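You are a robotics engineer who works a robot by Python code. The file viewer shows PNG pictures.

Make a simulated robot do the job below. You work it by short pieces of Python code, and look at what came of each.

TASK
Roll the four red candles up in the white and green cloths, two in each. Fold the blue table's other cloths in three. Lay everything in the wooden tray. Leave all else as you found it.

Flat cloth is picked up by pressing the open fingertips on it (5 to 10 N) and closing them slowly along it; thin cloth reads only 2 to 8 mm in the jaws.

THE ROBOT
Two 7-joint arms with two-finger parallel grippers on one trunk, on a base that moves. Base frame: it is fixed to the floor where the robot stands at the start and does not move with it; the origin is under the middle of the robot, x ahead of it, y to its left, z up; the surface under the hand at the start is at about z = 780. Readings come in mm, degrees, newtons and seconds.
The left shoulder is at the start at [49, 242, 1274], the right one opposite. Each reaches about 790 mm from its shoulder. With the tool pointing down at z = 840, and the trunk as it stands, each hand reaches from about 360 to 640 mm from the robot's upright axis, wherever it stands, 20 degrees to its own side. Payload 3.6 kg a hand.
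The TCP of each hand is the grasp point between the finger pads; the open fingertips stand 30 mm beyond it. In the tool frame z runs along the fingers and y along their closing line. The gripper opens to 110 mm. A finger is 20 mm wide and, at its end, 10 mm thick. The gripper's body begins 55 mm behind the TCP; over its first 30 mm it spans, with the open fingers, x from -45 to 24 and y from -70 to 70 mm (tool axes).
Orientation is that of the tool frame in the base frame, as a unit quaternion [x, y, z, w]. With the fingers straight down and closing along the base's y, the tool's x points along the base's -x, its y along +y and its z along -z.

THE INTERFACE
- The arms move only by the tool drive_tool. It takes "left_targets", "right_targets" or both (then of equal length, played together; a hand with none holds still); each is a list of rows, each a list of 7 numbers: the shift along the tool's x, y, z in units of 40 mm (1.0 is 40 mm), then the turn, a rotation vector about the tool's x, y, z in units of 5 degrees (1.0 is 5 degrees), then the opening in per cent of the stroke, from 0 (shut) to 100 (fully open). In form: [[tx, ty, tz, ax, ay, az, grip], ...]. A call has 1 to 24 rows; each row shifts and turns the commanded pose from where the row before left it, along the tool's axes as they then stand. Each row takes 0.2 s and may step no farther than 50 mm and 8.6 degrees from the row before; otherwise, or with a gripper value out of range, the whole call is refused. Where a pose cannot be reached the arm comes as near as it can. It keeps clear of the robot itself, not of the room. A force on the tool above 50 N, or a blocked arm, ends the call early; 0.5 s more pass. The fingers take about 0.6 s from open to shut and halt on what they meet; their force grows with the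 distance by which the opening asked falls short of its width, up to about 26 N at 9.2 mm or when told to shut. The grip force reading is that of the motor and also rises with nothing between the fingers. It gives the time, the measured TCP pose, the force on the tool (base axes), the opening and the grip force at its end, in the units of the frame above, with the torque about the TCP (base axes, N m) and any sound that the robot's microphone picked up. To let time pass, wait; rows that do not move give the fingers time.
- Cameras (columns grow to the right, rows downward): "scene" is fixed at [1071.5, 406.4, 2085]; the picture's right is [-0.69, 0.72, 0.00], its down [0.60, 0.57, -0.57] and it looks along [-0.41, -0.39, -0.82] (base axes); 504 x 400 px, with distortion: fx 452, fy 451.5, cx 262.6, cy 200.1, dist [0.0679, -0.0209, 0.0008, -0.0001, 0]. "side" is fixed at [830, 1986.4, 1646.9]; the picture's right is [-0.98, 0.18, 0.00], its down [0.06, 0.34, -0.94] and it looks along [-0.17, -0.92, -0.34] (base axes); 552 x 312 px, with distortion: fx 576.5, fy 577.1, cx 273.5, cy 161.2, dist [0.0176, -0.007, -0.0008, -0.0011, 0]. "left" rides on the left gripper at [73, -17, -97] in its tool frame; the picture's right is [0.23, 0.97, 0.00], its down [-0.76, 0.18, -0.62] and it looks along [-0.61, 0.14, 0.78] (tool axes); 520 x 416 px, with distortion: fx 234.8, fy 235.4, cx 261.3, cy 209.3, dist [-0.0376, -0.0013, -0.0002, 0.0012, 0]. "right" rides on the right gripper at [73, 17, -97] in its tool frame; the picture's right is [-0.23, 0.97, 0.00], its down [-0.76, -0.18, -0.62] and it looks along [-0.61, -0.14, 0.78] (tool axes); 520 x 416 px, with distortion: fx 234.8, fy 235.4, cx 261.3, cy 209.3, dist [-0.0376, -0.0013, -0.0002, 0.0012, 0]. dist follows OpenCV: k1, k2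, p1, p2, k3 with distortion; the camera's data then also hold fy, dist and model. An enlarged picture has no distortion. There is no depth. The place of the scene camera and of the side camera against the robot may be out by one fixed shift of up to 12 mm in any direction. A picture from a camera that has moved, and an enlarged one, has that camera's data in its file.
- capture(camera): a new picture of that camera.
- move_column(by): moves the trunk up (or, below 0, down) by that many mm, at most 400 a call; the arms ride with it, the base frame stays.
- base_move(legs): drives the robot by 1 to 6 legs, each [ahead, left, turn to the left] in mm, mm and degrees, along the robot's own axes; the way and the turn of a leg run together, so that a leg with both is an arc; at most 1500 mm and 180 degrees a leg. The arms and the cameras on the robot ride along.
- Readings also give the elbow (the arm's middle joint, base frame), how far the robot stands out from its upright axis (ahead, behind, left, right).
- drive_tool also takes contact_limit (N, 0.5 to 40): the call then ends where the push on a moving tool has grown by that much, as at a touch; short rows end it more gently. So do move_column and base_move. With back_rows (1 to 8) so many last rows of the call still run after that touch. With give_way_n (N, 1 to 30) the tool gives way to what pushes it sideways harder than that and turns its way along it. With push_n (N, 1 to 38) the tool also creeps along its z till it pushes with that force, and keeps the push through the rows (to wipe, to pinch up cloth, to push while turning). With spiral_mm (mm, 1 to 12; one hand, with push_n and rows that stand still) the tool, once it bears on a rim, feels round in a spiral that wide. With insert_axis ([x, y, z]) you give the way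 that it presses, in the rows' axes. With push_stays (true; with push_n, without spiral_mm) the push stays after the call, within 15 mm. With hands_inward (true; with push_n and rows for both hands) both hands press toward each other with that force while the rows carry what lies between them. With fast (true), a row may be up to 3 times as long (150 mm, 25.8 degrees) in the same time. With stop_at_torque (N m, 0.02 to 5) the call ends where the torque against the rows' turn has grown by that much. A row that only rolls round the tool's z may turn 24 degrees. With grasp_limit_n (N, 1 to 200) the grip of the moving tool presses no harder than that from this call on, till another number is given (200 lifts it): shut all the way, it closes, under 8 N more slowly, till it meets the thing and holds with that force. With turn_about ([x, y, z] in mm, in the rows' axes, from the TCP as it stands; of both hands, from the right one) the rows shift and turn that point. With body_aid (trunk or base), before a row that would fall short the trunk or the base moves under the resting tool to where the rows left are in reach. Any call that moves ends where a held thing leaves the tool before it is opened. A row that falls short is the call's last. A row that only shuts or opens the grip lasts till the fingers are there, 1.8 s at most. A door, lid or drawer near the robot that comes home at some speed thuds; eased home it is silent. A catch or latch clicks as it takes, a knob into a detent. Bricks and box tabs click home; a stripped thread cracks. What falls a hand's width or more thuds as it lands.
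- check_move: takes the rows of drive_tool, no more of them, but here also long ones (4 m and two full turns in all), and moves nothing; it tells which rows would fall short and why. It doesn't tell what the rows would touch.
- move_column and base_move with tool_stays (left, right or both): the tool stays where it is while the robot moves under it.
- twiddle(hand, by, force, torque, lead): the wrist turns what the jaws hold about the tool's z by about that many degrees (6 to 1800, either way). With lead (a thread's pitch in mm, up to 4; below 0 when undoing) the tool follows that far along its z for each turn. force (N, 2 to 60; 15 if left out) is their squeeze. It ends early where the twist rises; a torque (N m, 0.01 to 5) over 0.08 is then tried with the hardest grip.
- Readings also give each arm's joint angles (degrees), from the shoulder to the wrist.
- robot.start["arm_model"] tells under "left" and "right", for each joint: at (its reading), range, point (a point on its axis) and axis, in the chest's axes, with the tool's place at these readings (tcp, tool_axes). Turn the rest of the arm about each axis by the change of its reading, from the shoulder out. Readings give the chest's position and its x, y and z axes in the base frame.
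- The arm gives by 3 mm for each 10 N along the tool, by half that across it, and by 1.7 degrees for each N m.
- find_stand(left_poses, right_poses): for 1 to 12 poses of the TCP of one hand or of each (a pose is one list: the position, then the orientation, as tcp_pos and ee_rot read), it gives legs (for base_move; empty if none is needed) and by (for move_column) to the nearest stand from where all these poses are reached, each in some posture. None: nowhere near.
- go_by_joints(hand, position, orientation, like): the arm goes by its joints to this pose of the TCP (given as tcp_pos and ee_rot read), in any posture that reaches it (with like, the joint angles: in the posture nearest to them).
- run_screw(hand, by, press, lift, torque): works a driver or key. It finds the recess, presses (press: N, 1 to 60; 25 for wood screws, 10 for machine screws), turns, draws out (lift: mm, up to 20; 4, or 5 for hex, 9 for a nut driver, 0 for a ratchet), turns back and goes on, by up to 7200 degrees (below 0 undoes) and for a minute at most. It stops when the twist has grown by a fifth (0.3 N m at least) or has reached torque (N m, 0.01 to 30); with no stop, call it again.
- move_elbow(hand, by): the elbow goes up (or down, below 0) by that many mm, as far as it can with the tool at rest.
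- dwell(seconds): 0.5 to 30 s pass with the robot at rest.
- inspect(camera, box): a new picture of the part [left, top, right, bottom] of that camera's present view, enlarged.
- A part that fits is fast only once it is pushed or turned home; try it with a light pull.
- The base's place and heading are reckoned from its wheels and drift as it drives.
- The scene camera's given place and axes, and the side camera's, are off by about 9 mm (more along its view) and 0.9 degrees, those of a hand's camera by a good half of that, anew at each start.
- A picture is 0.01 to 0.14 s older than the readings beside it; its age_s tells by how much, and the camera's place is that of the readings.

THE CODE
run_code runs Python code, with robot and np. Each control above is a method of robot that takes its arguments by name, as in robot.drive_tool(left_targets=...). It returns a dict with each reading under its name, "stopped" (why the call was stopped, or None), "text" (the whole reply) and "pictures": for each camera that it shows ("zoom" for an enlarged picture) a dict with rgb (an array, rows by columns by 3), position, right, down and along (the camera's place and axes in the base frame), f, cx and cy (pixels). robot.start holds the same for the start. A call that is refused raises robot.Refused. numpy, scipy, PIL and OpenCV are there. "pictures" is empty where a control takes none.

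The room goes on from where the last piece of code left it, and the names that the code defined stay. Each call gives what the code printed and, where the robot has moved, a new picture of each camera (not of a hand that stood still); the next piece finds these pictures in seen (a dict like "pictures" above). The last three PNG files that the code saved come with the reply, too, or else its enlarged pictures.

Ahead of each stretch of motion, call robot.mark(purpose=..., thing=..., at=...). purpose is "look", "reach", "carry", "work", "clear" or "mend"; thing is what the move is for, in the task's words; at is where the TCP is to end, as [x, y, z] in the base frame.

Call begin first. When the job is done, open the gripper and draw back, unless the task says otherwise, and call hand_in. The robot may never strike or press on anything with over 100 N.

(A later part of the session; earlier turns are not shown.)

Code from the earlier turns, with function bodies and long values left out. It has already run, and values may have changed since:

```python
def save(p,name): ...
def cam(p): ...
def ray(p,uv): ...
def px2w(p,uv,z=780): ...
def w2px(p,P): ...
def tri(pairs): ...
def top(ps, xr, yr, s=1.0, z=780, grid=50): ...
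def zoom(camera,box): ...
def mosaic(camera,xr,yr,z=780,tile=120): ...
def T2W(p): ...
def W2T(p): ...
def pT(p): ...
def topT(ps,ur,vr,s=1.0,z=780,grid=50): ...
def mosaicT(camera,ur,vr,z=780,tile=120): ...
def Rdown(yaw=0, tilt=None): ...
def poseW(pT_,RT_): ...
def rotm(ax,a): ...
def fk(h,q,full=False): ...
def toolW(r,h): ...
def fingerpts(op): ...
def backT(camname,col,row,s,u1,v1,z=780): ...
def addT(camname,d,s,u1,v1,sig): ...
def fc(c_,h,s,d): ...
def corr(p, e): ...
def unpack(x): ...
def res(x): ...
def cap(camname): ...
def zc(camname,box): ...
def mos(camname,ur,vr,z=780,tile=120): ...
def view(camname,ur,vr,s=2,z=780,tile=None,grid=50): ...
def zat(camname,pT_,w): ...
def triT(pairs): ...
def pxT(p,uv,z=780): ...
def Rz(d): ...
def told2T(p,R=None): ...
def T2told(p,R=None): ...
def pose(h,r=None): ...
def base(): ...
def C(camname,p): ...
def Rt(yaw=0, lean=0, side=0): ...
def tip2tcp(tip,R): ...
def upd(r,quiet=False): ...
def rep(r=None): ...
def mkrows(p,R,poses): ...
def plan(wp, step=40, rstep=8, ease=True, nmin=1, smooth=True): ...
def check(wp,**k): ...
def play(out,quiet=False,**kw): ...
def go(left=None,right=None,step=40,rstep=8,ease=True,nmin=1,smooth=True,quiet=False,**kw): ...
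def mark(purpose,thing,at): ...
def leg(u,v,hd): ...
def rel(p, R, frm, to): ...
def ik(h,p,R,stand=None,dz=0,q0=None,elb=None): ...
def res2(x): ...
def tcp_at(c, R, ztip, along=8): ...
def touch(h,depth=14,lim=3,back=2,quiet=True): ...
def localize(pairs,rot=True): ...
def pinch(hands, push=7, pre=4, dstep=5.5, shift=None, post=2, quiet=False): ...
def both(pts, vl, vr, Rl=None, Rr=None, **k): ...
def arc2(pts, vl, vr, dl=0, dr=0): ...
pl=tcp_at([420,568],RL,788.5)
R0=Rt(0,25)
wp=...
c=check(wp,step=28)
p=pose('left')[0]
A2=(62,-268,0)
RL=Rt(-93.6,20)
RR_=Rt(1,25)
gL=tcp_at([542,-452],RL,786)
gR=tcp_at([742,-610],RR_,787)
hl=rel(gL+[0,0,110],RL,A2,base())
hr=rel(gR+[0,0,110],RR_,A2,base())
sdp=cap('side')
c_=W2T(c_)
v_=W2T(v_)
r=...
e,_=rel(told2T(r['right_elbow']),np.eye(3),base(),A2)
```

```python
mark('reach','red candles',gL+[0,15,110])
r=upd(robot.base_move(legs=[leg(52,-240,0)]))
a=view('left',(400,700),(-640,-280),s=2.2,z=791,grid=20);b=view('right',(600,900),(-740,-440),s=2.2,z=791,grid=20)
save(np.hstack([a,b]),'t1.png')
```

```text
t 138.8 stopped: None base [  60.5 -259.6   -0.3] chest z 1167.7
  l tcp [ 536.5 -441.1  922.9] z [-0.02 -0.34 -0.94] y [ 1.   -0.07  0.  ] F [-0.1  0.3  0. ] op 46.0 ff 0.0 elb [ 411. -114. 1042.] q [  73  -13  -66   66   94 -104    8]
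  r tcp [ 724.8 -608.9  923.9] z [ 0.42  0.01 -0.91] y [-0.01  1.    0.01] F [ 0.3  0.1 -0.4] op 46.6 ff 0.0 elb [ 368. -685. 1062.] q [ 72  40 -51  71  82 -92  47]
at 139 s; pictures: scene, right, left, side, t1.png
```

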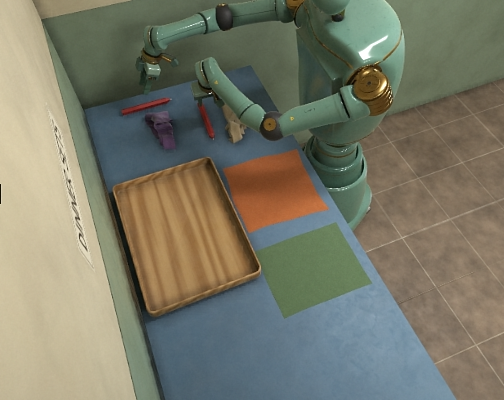

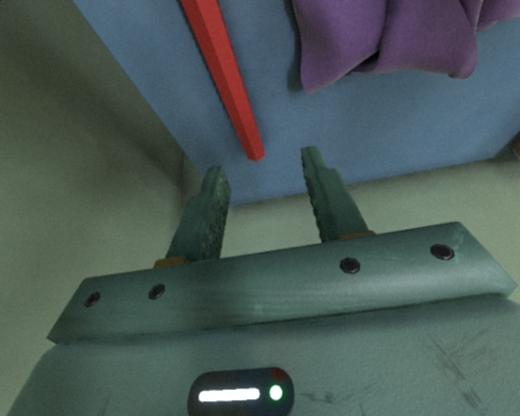

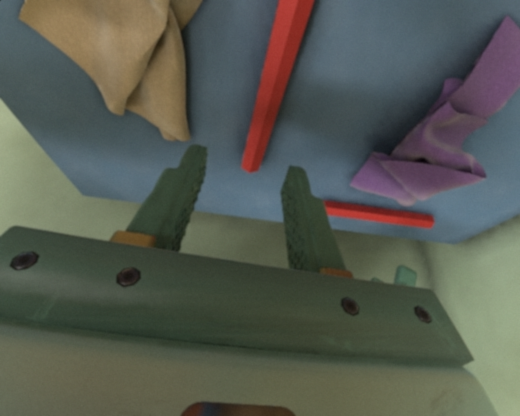

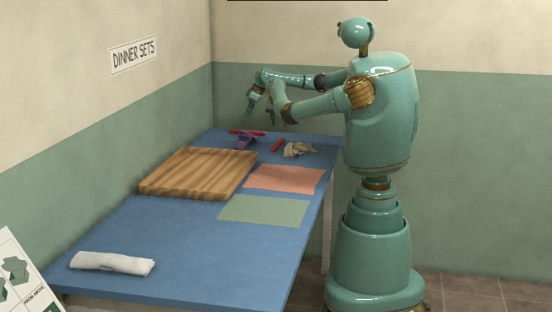

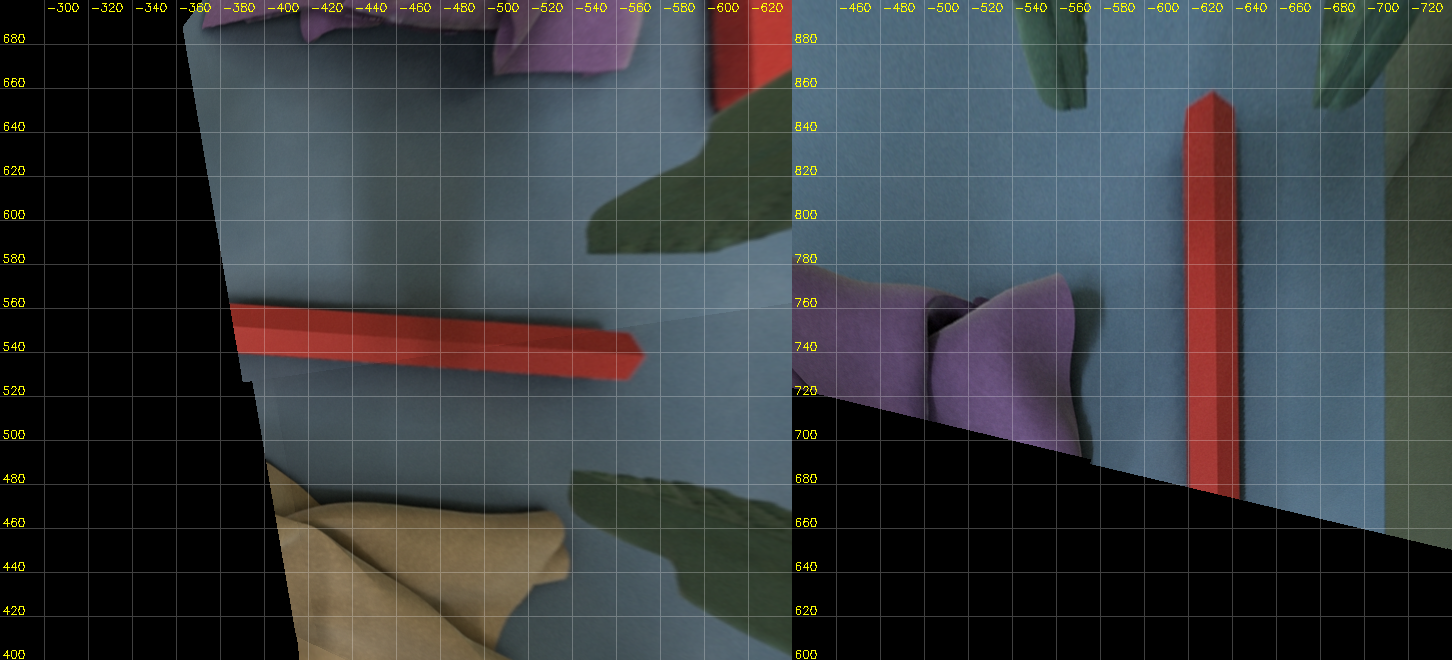

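```python
RL=Rt(-94.2,20);RR_=Rt(0.7,25)
pl=tcp_at([544.8,-471],RL,787);pr=tcp_at([756,-630.6],RR_,787.7)
mark('reach','red candles',pl)
r=go(left=[(pl+[0,3,45],RL,44),(pl,)],right=[(pr+[-3,0,45],RR_,46),(pr,)],step=28,quiet=True)
if not r['stopped']:
    r=go(left=[(None,None,0)],right=[(None,None,0)],grasp_limit_n=12)
    if 15<r['left_opening']<28 and 15<r['right_opening']<28:
        mark('carry','red candles',pl+[0,60,110])
        r=go(left=[(pl+[0,3,45],),(pl+[10,60,110],)],right=[(pr+[-5,0,45],),(pr+[-40,40,110],)],step=30)
```

```text
t 142.6 stopped: None base [  60.6 -259.3   -0.3] chest z 1167.6
  l tcp [ 545.  -462.8  815.6] z [-0.02 -0.35 -0.94] y [ 1.   -0.08  0.  ] F [0.4 0.6 1.7] op 24.2 ff 10.0 elb [ 380. -154. 1017.] q [ 66 -21 -68  44  81 -85 -13]
  r tcp [ 746.6 -630.7  815.6] z [ 0.42 -0.   -0.91] y [-0.01  1.   -0.01] F [-0.9 -0.1  1.7] op 24.2 ff 9.9 elb [ 380. -645. 1031.] q [ 67  31 -51  47  73 -71  28]
   left_mean force : [0.25, 0.23, 0.6]
   right_mean force : [-0.14, 0.51, 1.76]
   left joints allow a turn about the tool's z of : [160.0, -180.0]
   right joints allow a turn about the tool's z of : [150.0, -200.0]
t 144.3 stopped: None base [  60.5 -259.4   -0.3] chest z 1168.0
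  l tcp [ 556.2 -403.8  925.2] z [-0.02 -0.34 -0.94] y [ 1.   -0.07  0.  ] F [ 0.1  0.4 -0.8] op 24.2 ff 9.7 elb [ 417.  -85. 1035.] q [  72   -8  -62   70   96 -107    6]
  r tcp [ 706.3 -591.3  924.2] z [ 0.42  0.01 -0.91] y [-0.01  1.    0.  ] F [ 0.6  0.1 -0.8] op 24.2 ff 9.9 elb [ 357. -693. 1057.] q [ 69  42 -52  78  82 -94  54]
   left joints allow a turn about the tool's z of : [170.0, -170.0]
   right joints allow a turn about the tool's z of : [120.0, -220.0]
at 144 s; pictures: scene, right, left, side
```

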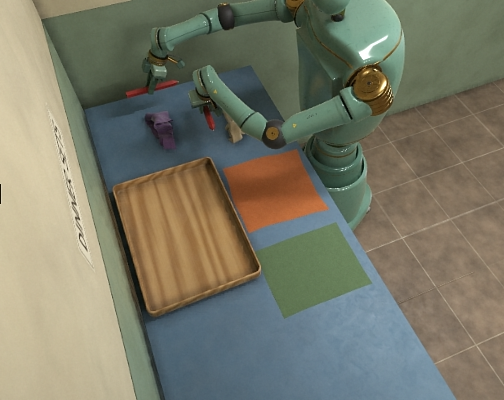

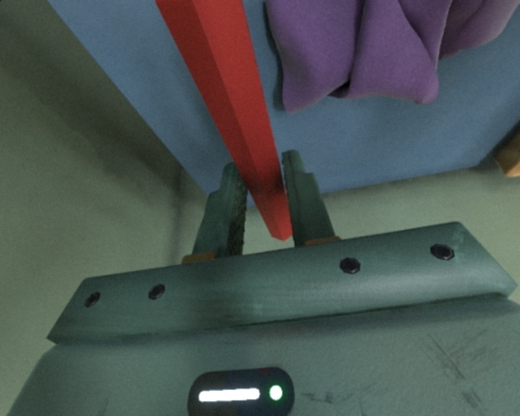

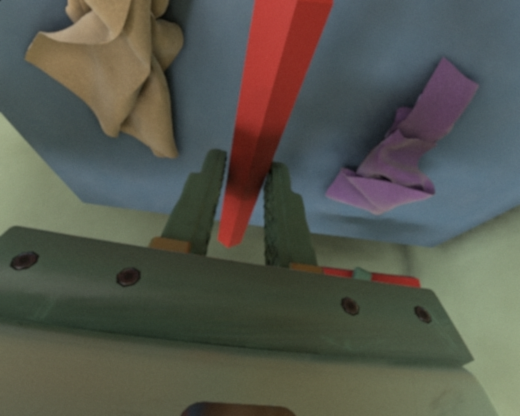

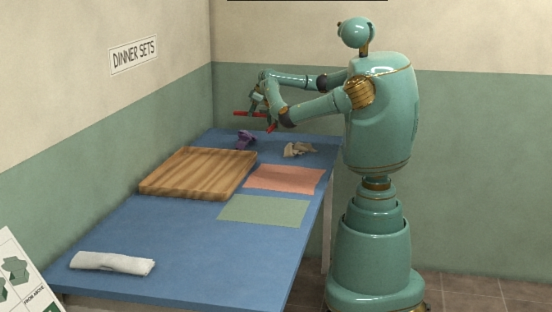

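```python
localize([((850,-629.5),(838,-608)),((538,-564),(536,-546))],rot=False)
KEEP={'bl':zc('left',[10,0,210,160]),'pl':zc('left',[300,40,500,200]),'pr':zc('right',[260,0,520,208]),'bs':zat('scene',[420,-410,790],80),'ps':zat('scene',[710,-460,790],80),'bd':zat('side',[420,-410,790],60),'pd':zat('side',[710,-460,790],60)}
b0=base()
mark('carry','red candles',pose('left')[0]+[0,570,0])
r=upd(robot.base_move(legs=[leg(48,335,0)]))
a=view('left',(230,700),(-50,500),s=1.5,z=781);b=view('right',(500,970),(-250,300),s=1.5,z=781)
save(np.hstack([a,b]),'t1.png')
```

```text
turn 0 rest [[5.0, -1.8], [-5.0, 1.8]] base [  53.5 -239.6   -0.3]
t 147.7 stopped: None base [ 49.  342.1  -0.3] chest z 1168.2
  l tcp [546.2 196.1 924.8] z [-0.02 -0.34 -0.94] y [ 1.   -0.07  0.  ] F [-0.2  0.4 -0.4] op 24.2 ff 10.3 elb [ 407.  516. 1035.] q [  72   -7  -62   70   96 -107    6]
  r tcp [697.    8.9 923.8] z [ 0.42  0.01 -0.91] y [-0.01  1.    0.  ] F [ 0.3 -0.4 -0.9] op 24.2 ff 10.1 elb [ 348.  -92. 1057.] q [ 69  42 -52  78  82 -94  53]
at 148 s; pictures: scene, right, left, side, t1.png
```

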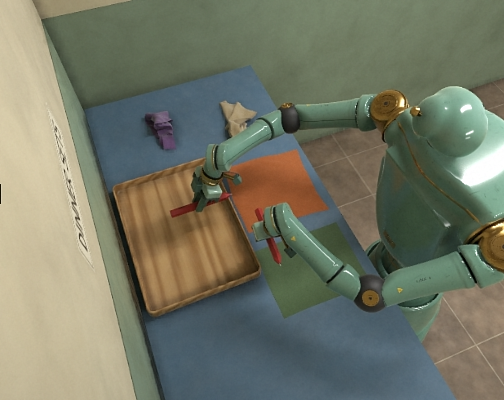

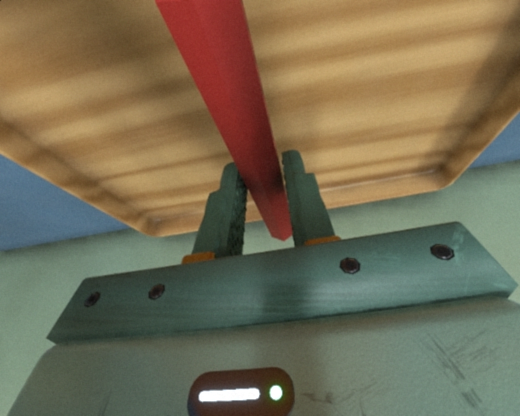

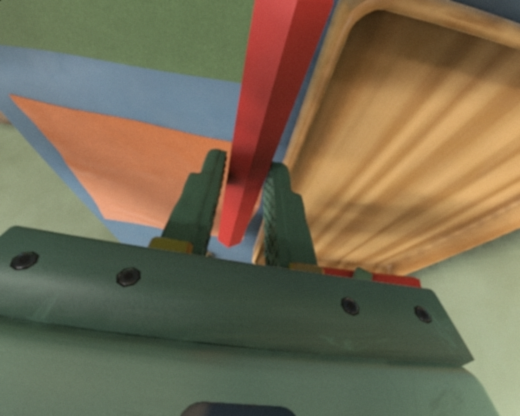

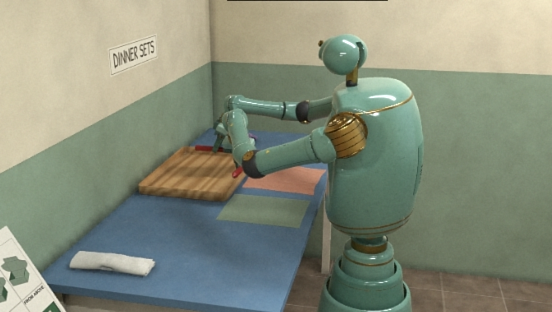

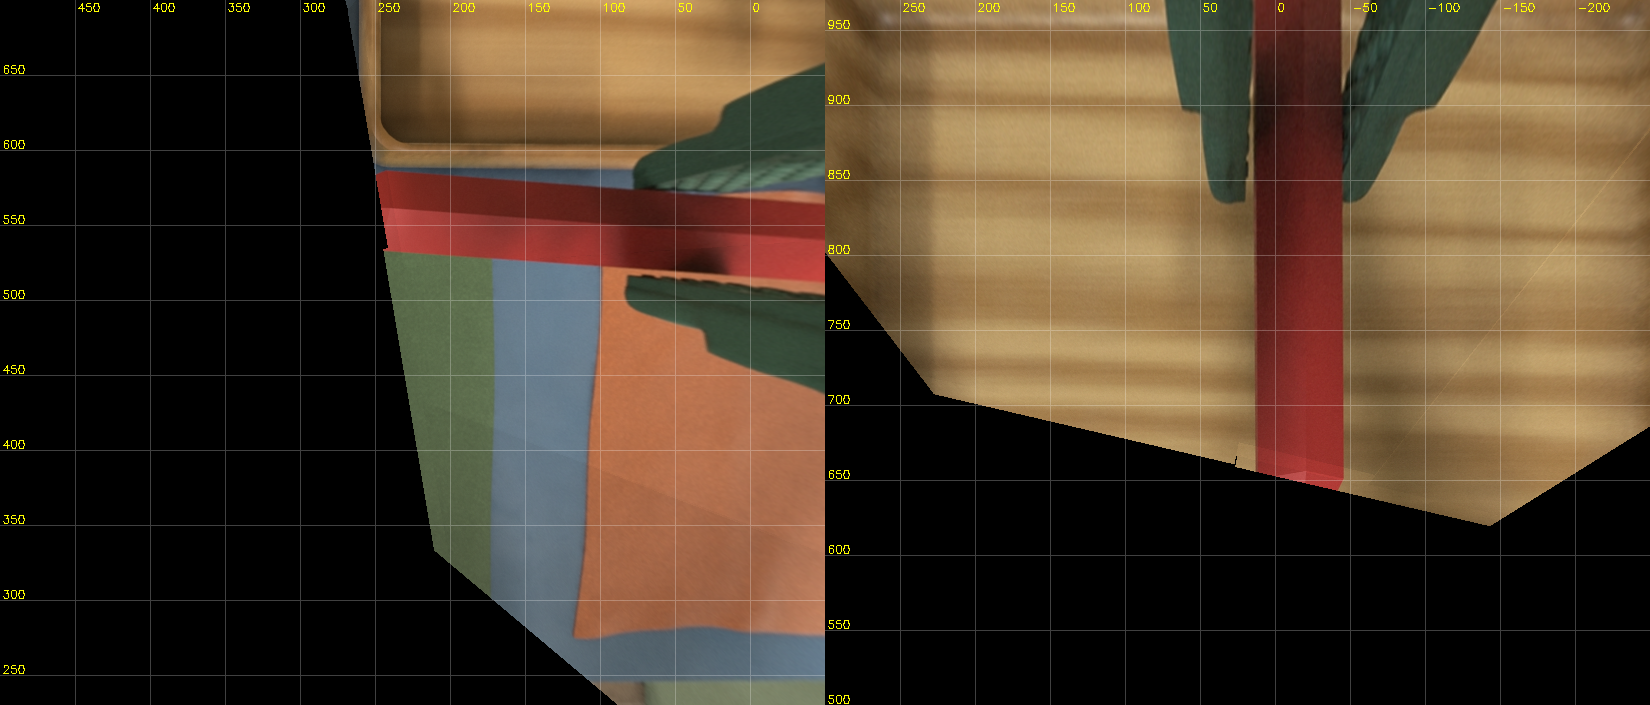

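```python
localize([((275,118),(279,103.8)),((500,171.5),(503,159.8))],rot=False)
RL=Rt(-90,20);RR_=Rt(90,25)
pl=tcp_at([637,378],RL,787+7)
wp={'left':[([590,310,900],Rt(-92,20)),(pl+[-3,-4,35],RL),(pl,RL)],'right':[([640,40,922],Rt(35,25)),([590,90,915],Rt(65,25)),([565,110,910],Rt(80,25))]}
c=check(wp)
if 'every row' in c['text']:
    mark('carry','red candles',pl)
    r=go(**wp,quiet=True)
    r=touch('left',14,lim=2.5,back=0)
    p=pose('left')[0]
    mark('clear','red candles',[560,530,895])
    r=go(left=[(p,None,42)],nmin=2,quiet=True)
    r=go(left=[(p+[0,10,40],None,42),([600,490,890],Rt(-90,8),34),([560,560,895],Rt(-90,0),28)],quiet=True)
    pr=tcp_at([598.5,392],RR_,787.7+9)
    mark('carry','red candles',pr)
    r=go(right=[([590,300,885],RR_),(pr+[-1,-5,32],),(pr,)])
    save(view('right',(540,700),(240,520),s=3,z=793,grid=20),'t1.png')
```

```text
turn 0 rest [[-0.5, 1.3], [0.5, -1.2]] base [ 52.5 329.2  -0.3]
11 rows: every row is in reach
left touch: stopped in row 6 (left hand): the force on the tool changed by as much as was asked; the commanded pose now lies on the row's line, as far along as the tool got tip z [637.2 375.4 785.9] [0.1, 0.4, -0.4]
t 157.0 stopped: None base [ 52.6 329.2  -0.3] chest z 1168.3
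  l tcp [560.1 560.6 894.7] z [ 0.01 -0.   -1.  ] y [ 1.   -0.01  0.01] F [0.1 0.4 0.2] op 27.9 ff 0.0 elb [ 347.  767. 1046.] q [  67   44  -61  100  110 -122    1]
  r tcp [598.2 383.6 824.3] z [-0.    0.42 -0.91] y [-1.   -0.01  0.  ] F [ 0.7  0.3 -0.5] op 24.2 ff 10.0 elb [ 397.   95. 1001.] q [ 66   3 -63  63  91 -89 -16]
   right joints allow a turn about the tool's z of : [180.0, -150.0]
at 157 s; pictures: scene, right, left, side, t1.png
```

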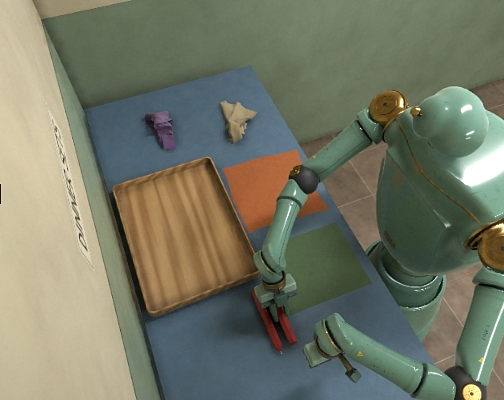

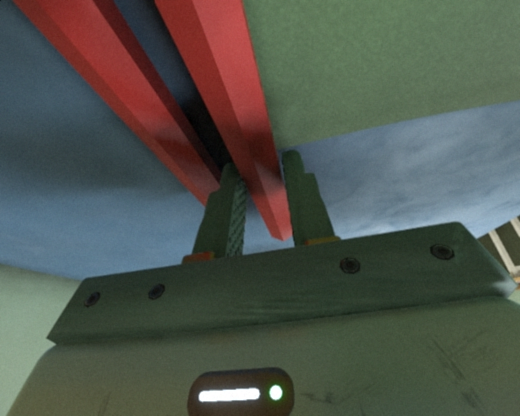

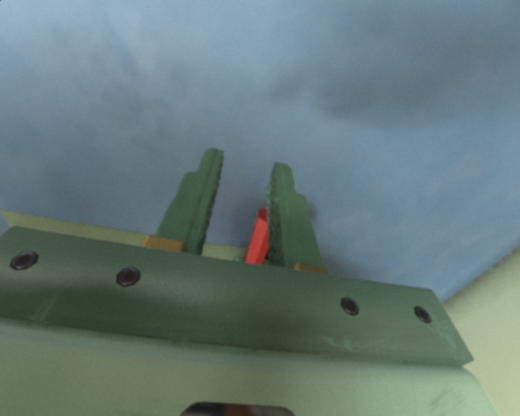

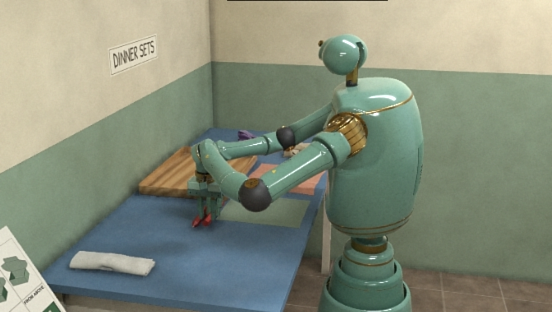

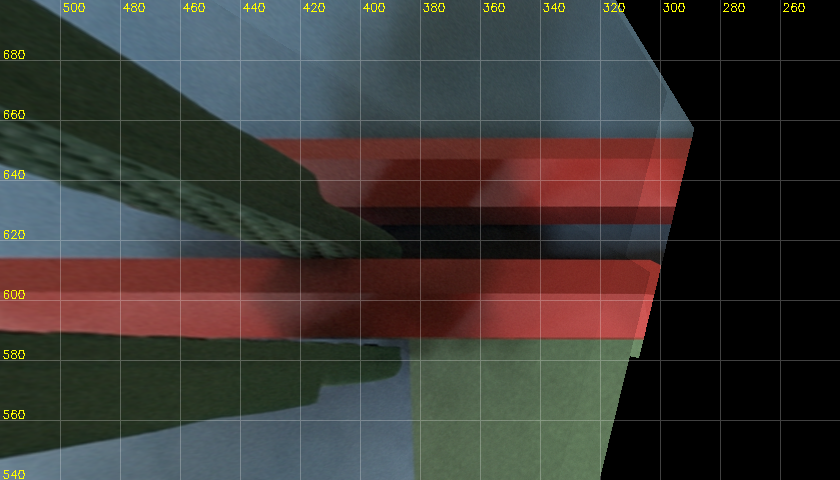

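```python
r=touch('right',16,lim=2.5,back=0)
p=pose('right')[0]
mark('reach','green cloth',[552,200,822])
r=go(right=[(p,None,29.5)],nmin=2,quiet=True,grasp_limit_n=200)
RL=Rt(-90);RR_=Rt(90)
r=go(right=[(p+[0,-14,34],None,29.5),([560,290,872],Rt(90,10),28),([548,205,858],RR_,28),([550,200,824],RR_,28)],
     left=[([560,555,895],RL,28),([555,480,880],RL,28),([551,368,858],RL,28),([551,360,824],RL,28)],step=34)
a=view('left',(490,680),(280,500),s=3,z=781,grid=20);b=view('right',(490,680),(110,330),s=3,z=781,grid=20)
save(np.hstack([a,b]),'t1.png')
save(zat('scene',[620,385,790],110),'t2.png')
```

```text
right touch: stopped in row 6 (right hand): the force on the tool changed by as much as was asked; the commanded pose now lies on the row's line, as far along as the tool got tip z [598.9 395.9 786.3] [0.6, -0.3, -0.8]
t 162.0 stopped: None base [ 52.6 329.2  -0.3] chest z 1168.0
  l tcp [550.9 359.  824.2] z [ 0.  0. -1.] y [1. 0. 0.] F [0.2 0.1 0. ] op 27.9 ff 0.0 elb [ 397.  615. 1001.] q [  66   14  -72   84   95 -116   13]
  r tcp [548.9 199.9 823.7] z [ 0. -0. -1.] y [-1.  0. -0.] F [ 0.5  0.4 -0.7] op 29.8 ff 0.1 elb [ 380.  -36. 1023.] q [  68   28  -74   92   99 -112    6]
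   left joints allow a turn about the tool's z of : [180.0, -160.0]
   right joints allow a turn about the tool's z of : [170.0, -180.0]
at 162 s; pictures: scene, right, left, side, t1.png, t2.png
```

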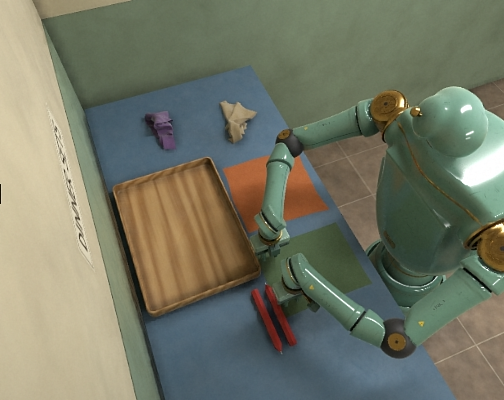

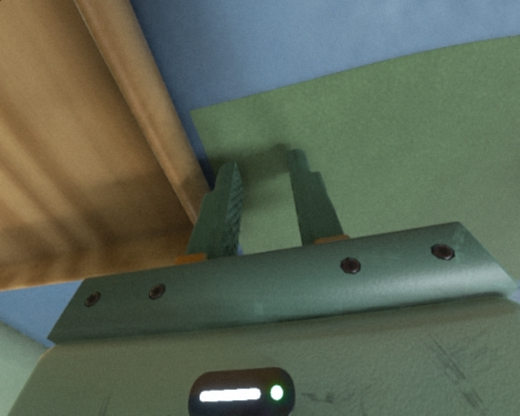

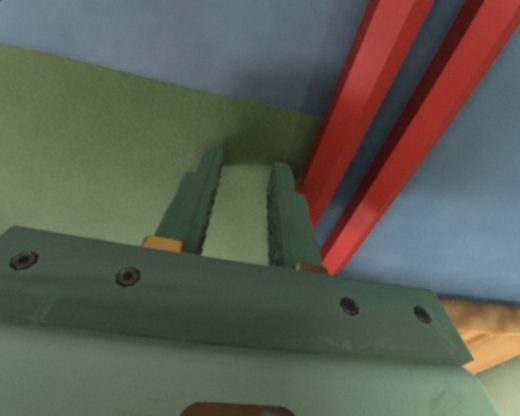

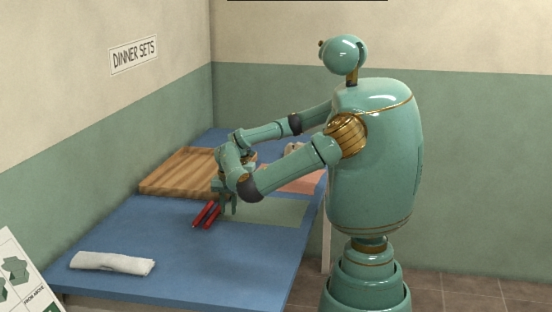

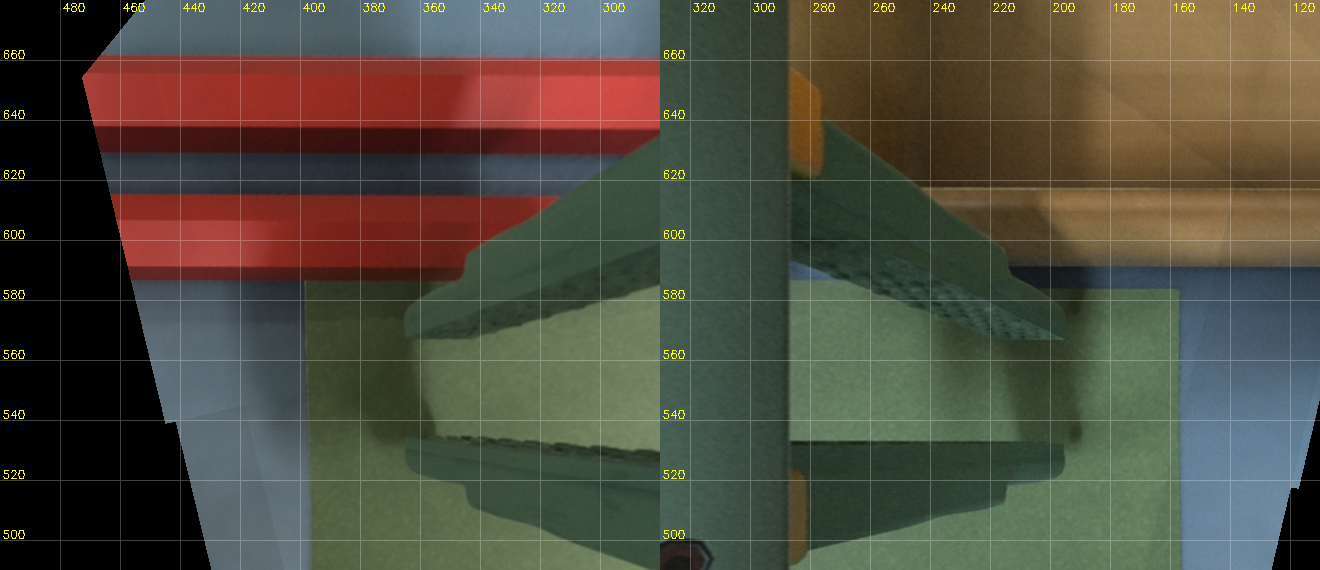

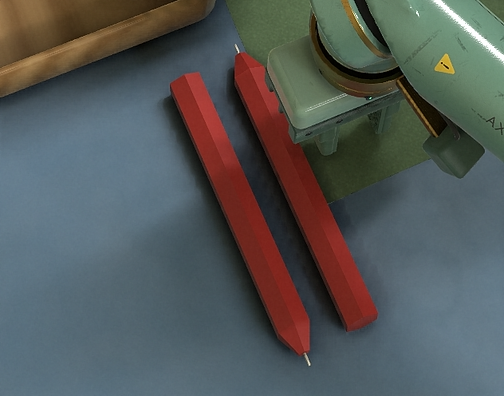

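```python
mark('reach','green cloth',[555,200,811])
r=go(left=[([556,360,816],)],right=[([555,200,816],)],quiet=True,step=8)
r=pinch(['left','right'],pre=5,dstep=4.8)
def arc3(pts,half=80):
    # (u, v middle, z of the tips, tilt[, opening])
    L=[];Rr=[]
    for p in pts:
        a=Rt(-90,0,-p[3]);b=Rt(90,0,p[3]);o=p[4] if len(p)>4 else None
        L.append((tip2tcp([p[0],p[1]+half,p[2]],a),a,o));Rr.append((tip2tcp([p[0],p[1]-half,p[2]],b),b,o))
    return {'left':L,'right':Rr}
wp=arc3([(545,280,830,0),(490,285,950,10),(445,320,1025,20),(445,385,1030,20),(520,386,950,15),(600,386,880,8),(655,386,845,5)],79.5)
c=check(wp,step=28)
save(np.hstack([zc('left',[130,60,400,276])['rgb'],zc('right',[130,60,400,276])['rgb']]),'t1.png')
```

```text
t 166.8 stopped: None base [ 52.5 329.2  -0.3] chest z 1167.9
  l tcp [555.8 360.  811.1] z [ 0.  0. -1.] y [ 1.   -0.01  0.  ] F [-1.4 -0.1  7.3] op 1.9 ff 13.6 elb [394. 610. 996.] q [  65   13  -71   81   92 -114    9]
  r tcp [554.9 200.3 810.9] z [ 0.01  0.   -1.  ] y [-1.    0.   -0.01] F [-0.1 -0.4  7.1] op 1.8 ff 25.9 elb [ 379.  -31. 1016.] q [  67   27  -73   89   96 -110    3]
   left_mean force : [-0.02, 0.74, 6.04]
   right_mean force : [0.2, -0.28, 6.12]
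   left joints allow a turn about the tool's z of : [180.0, -160.0]
   right joints allow a turn about the tool's z of : [170.0, -170.0]
24 rows: every row is in reach
at 167 s; pictures: scene, right, left, side, t1.png
```

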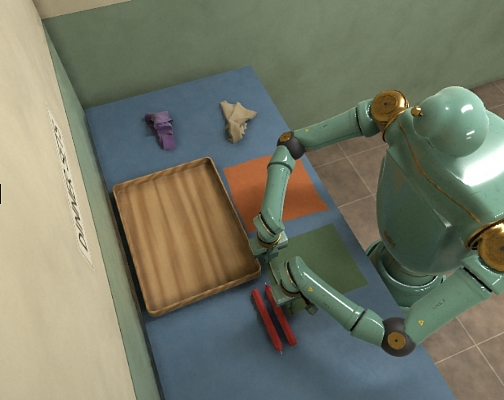

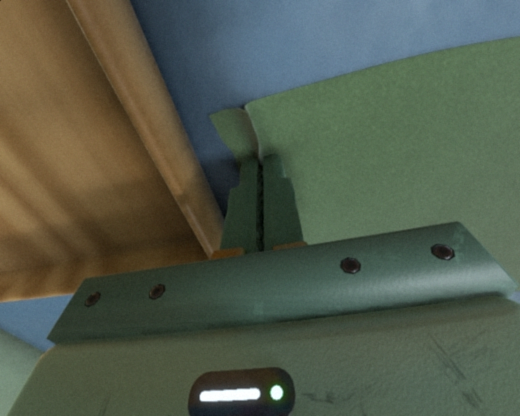

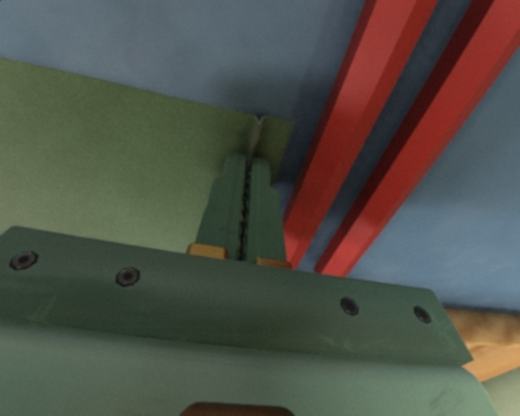

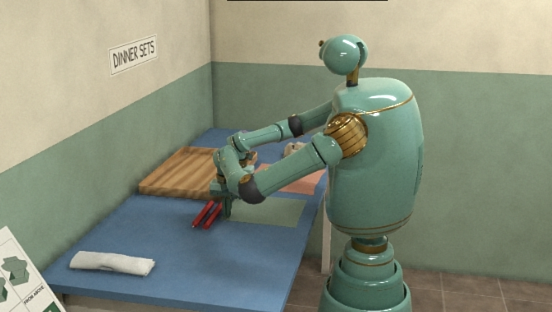

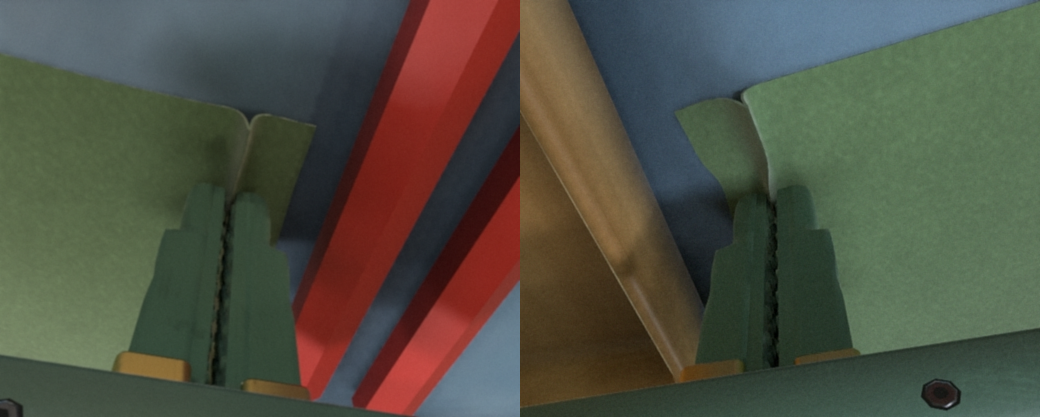

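```python
wp=arc3([(545,280,830,0),(490,285,950,10),(445,320,1025,20),(445,385,1030,20),(520,386,950,15),(600,386,880,8),(656,386,840,5)],79.5)
mark('work','green cloth',wp['right'][-1][0])
r=go(**wp,step=28)
save(np.hstack([zc('left',[110,20,400,252])['rgb'],zc('right',[110,20,400,252])['rgb']]),'t1.png')
save(zat('side',[560,420,810],110),'t2.png')
save(view('scene',(300,720),(220,560),s=2,z=782,grid=20),'t3.png')
```

```text
t 172.7 stopped: None base [ 52.6 329.2  -0.3] chest z 1168.5
  l tcp [653.  467.6 865.8] z [ 0.08 -0.   -1.  ] y [1.   0.   0.08] F [-0.1  0.2  0.1] op 1.9 ff 13.3 elb [ 405.  654. 1033.] q [  71   20  -62   72   93 -113  -10]
  r tcp [654.4 307.8 866.6] z [ 0.08 -0.   -1.  ] y [-1.   -0.   -0.08] F [ 0.4 -0.1 -0.3] op 1.6 ff 25.7 elb [ 426.  111. 1065.] q [  79    0  -71   52   93 -107   -8]
   left joints allow a turn about the tool's z of : [160.0, -180.0]
   right joints allow a turn about the tool's z of : [180.0, -160.0]
at 173 s; pictures: scene, right, left, side, t1.png, t2.png, t3.png
```

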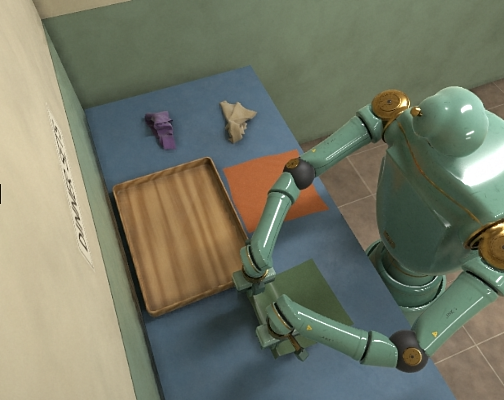

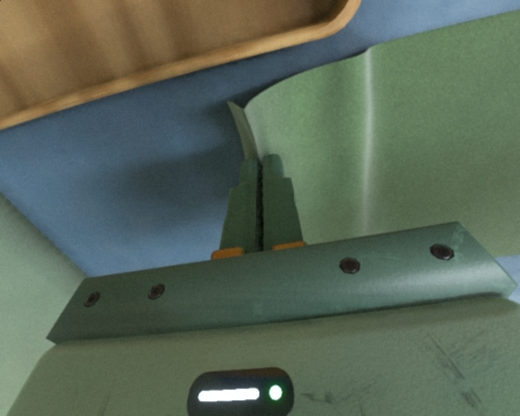

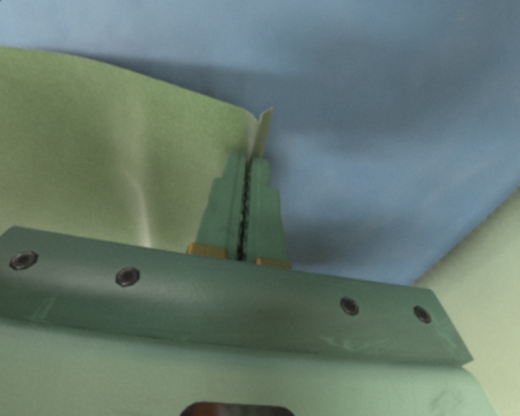

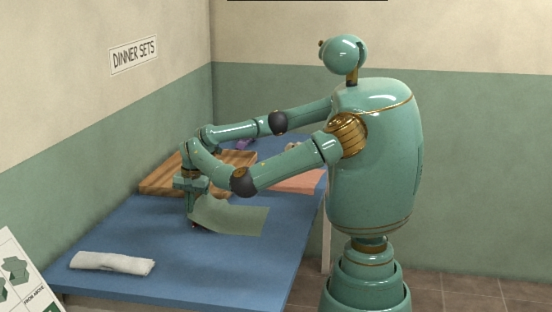

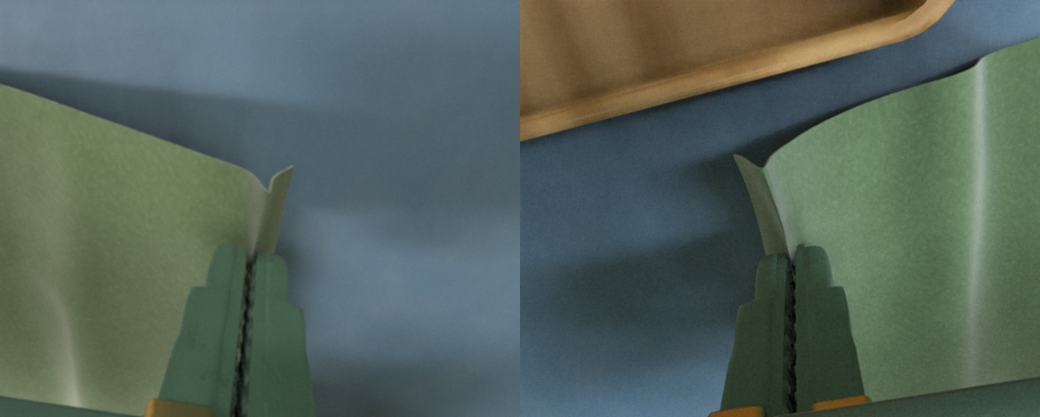

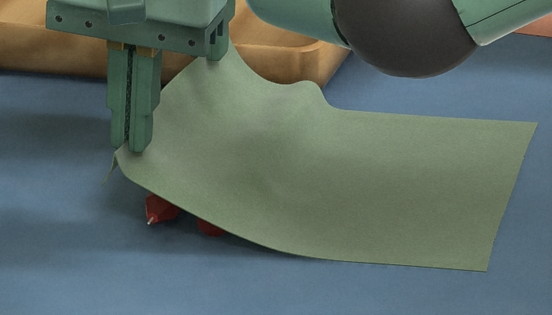

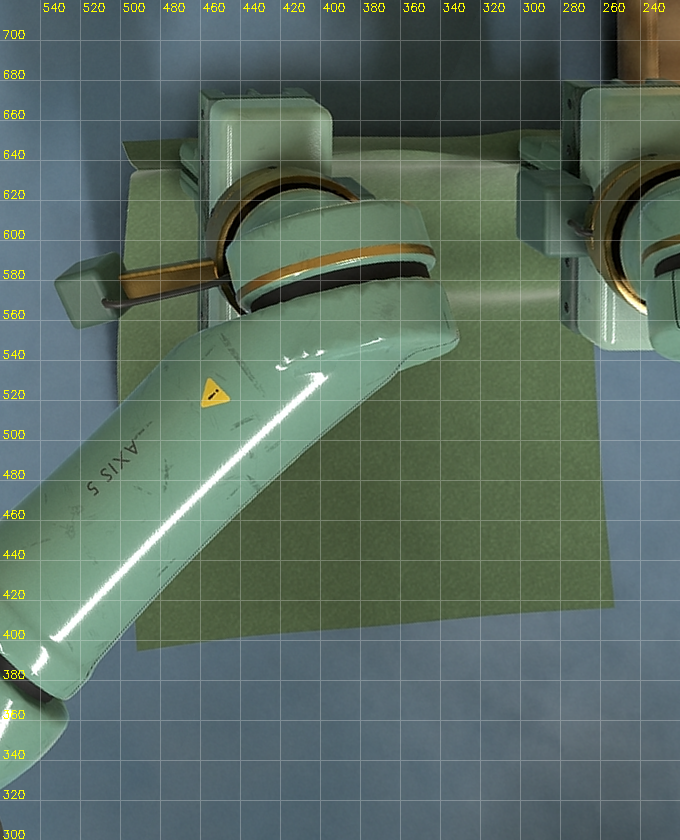

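```python
mark('work','green cloth',[660,306,836])
r=go(**arc3([(656,387,820,3),(651,387,807,0)],79.5),step=12,quiet=True)
r=go(**arc3([(663,387,807,0,27)],79.5),nmin=4,ease=False,quiet=True)
r=go(**arc3([(660,387,822,0,45),(630,387,828,0,90)],72),step=15)
save(np.hstack([zc('left',[110,20,400,252])['rgb'],zc('right',[110,20,400,252])['rgb']]),'t1.png')
save(zat('side',[600,450,800],75),'t2.png')
a=view('left',(520,700),(370,530),s=3.5,z=790,grid=20);b=view('right',(520,700),(240,400),s=3.5,z=790,grid=20)
save(np.hstack([a,b]),'t3.png')
```

```text
t 176.7 stopped: None base [ 52.6 329.2  -0.3] chest z 1168.5
  l tcp [629.6 458.9 857.5] z [ 0.01 -0.   -1.  ] y [1.   0.   0.01] F [ 0.2  0.1 -0.1] op 89.9 ff 0.1 elb [ 403.  653. 1028.] q [  70   20  -63   73   98 -117   -5]
  r tcp [629.8 315.1 857.7] z [ 0.  0. -1.] y [-1.  0. -0.] F [0.6 0.3 0. ] op 89.8 ff 0.0 elb [ 422.  112. 1055.] q [  77    0  -70   55   97 -112   -4]
   left joints allow a turn about the tool's z of : [160.0, -180.0]
   right joints allow a turn about the tool's z of : [180.0, -160.0]
at 177 s; pictures: scene, right, left, side, t1.png, t2.png, t3.png
```

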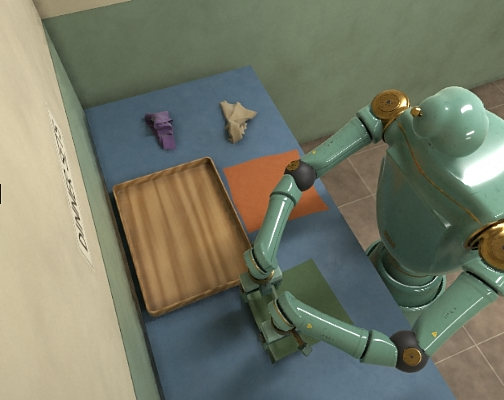

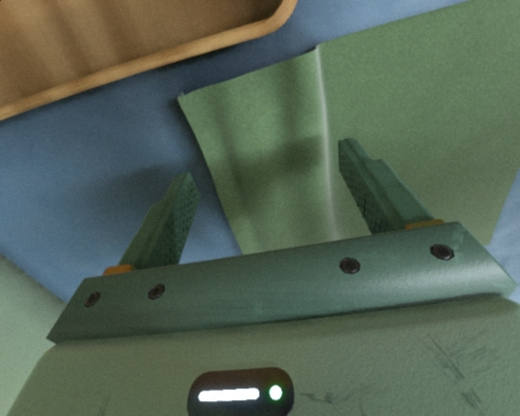

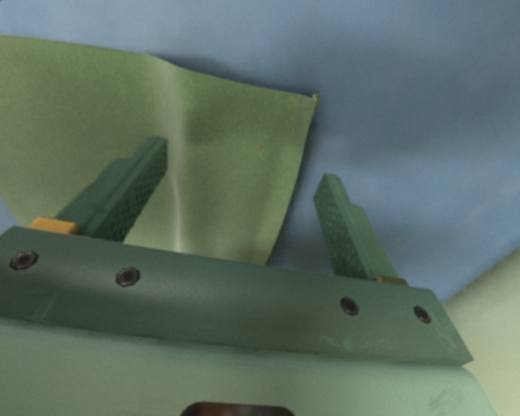

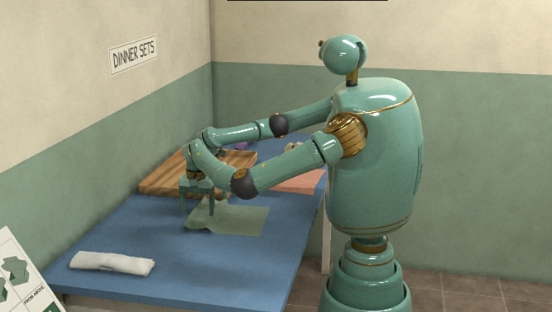

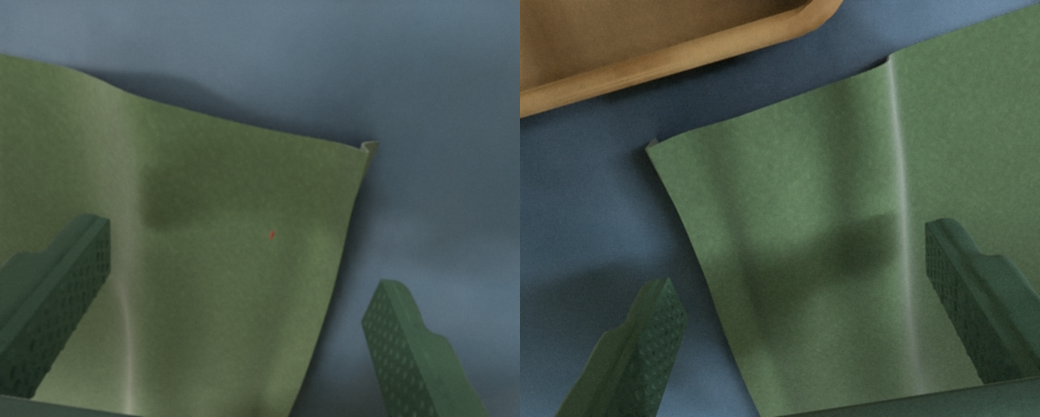

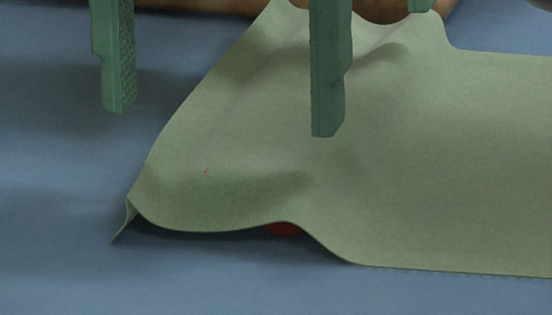

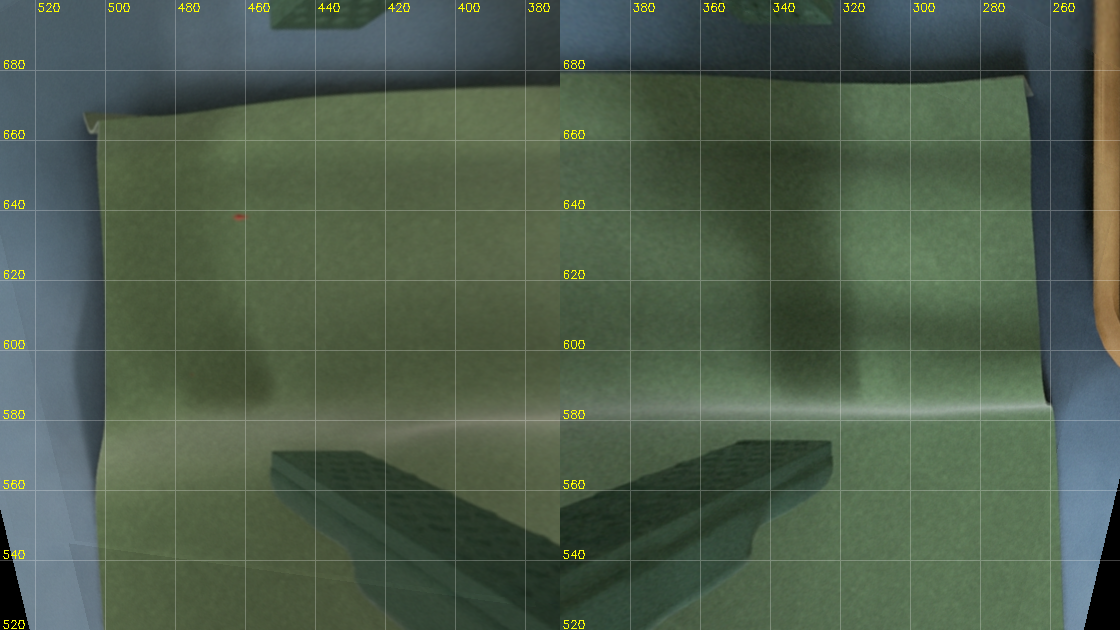

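```python
mark('reach','green cloth with two red candles',[617,324,815])
r=go(**arc3([(626,386,815,0,106),(626,386,785,0,106)],62),step=15,quiet=True)
r=go(**arc3([(617,386,784.5,0,80),(616,386,784.5,0,58)],62),nmin=9,ease=False,smooth=False,quiet=True)
r=go(left=[(None,None,0)],right=[(None,None,0)],grasp_limit_n=13)
save(np.hstack([zc('left',[130,30,400,246])['rgb'],zc('right',[130,30,400,246])['rgb']]),'t1.png')
save(zat('side',[610,450,800],75),'t2.png')
save(view('scene',(350,600),(220,560),s=2,z=782,grid=20),'t3.png')
```

```text
t 182.9 stopped: None base [ 52.6 329.2  -0.3] chest z 1168.5
  l tcp [615.6 448.3 814.6] z [-0. -0. -1.] y [ 1.   -0.01 -0.  ] F [0.  0.7 0.2] op 30.5 ff 1.3 elb [ 392.  646. 1006.] q [  66   19  -64   72   92 -112   -8]
  r tcp [616.5 324.  813.6] z [-0.   -0.01 -1.  ] y [-1.  0.  0.] F [ 0.7  0.3 -0.1] op 30.7 ff 0.2 elb [ 412.  121. 1034.] q [  73   -2  -71   52   91 -107   -6]
   left_mean force : [-0.1, 0.51, 0.44]
   right_mean force : [0.47, -0.14, 0.1]
   left joints allow a turn about the tool's z of : [160.0, -180.0]
   right joints allow a turn about the tool's z of : [180.0, -160.0]
   heard : thud
at 183 s; pictures: scene, right, left, side, t1.png, t2.png, t3.png
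```

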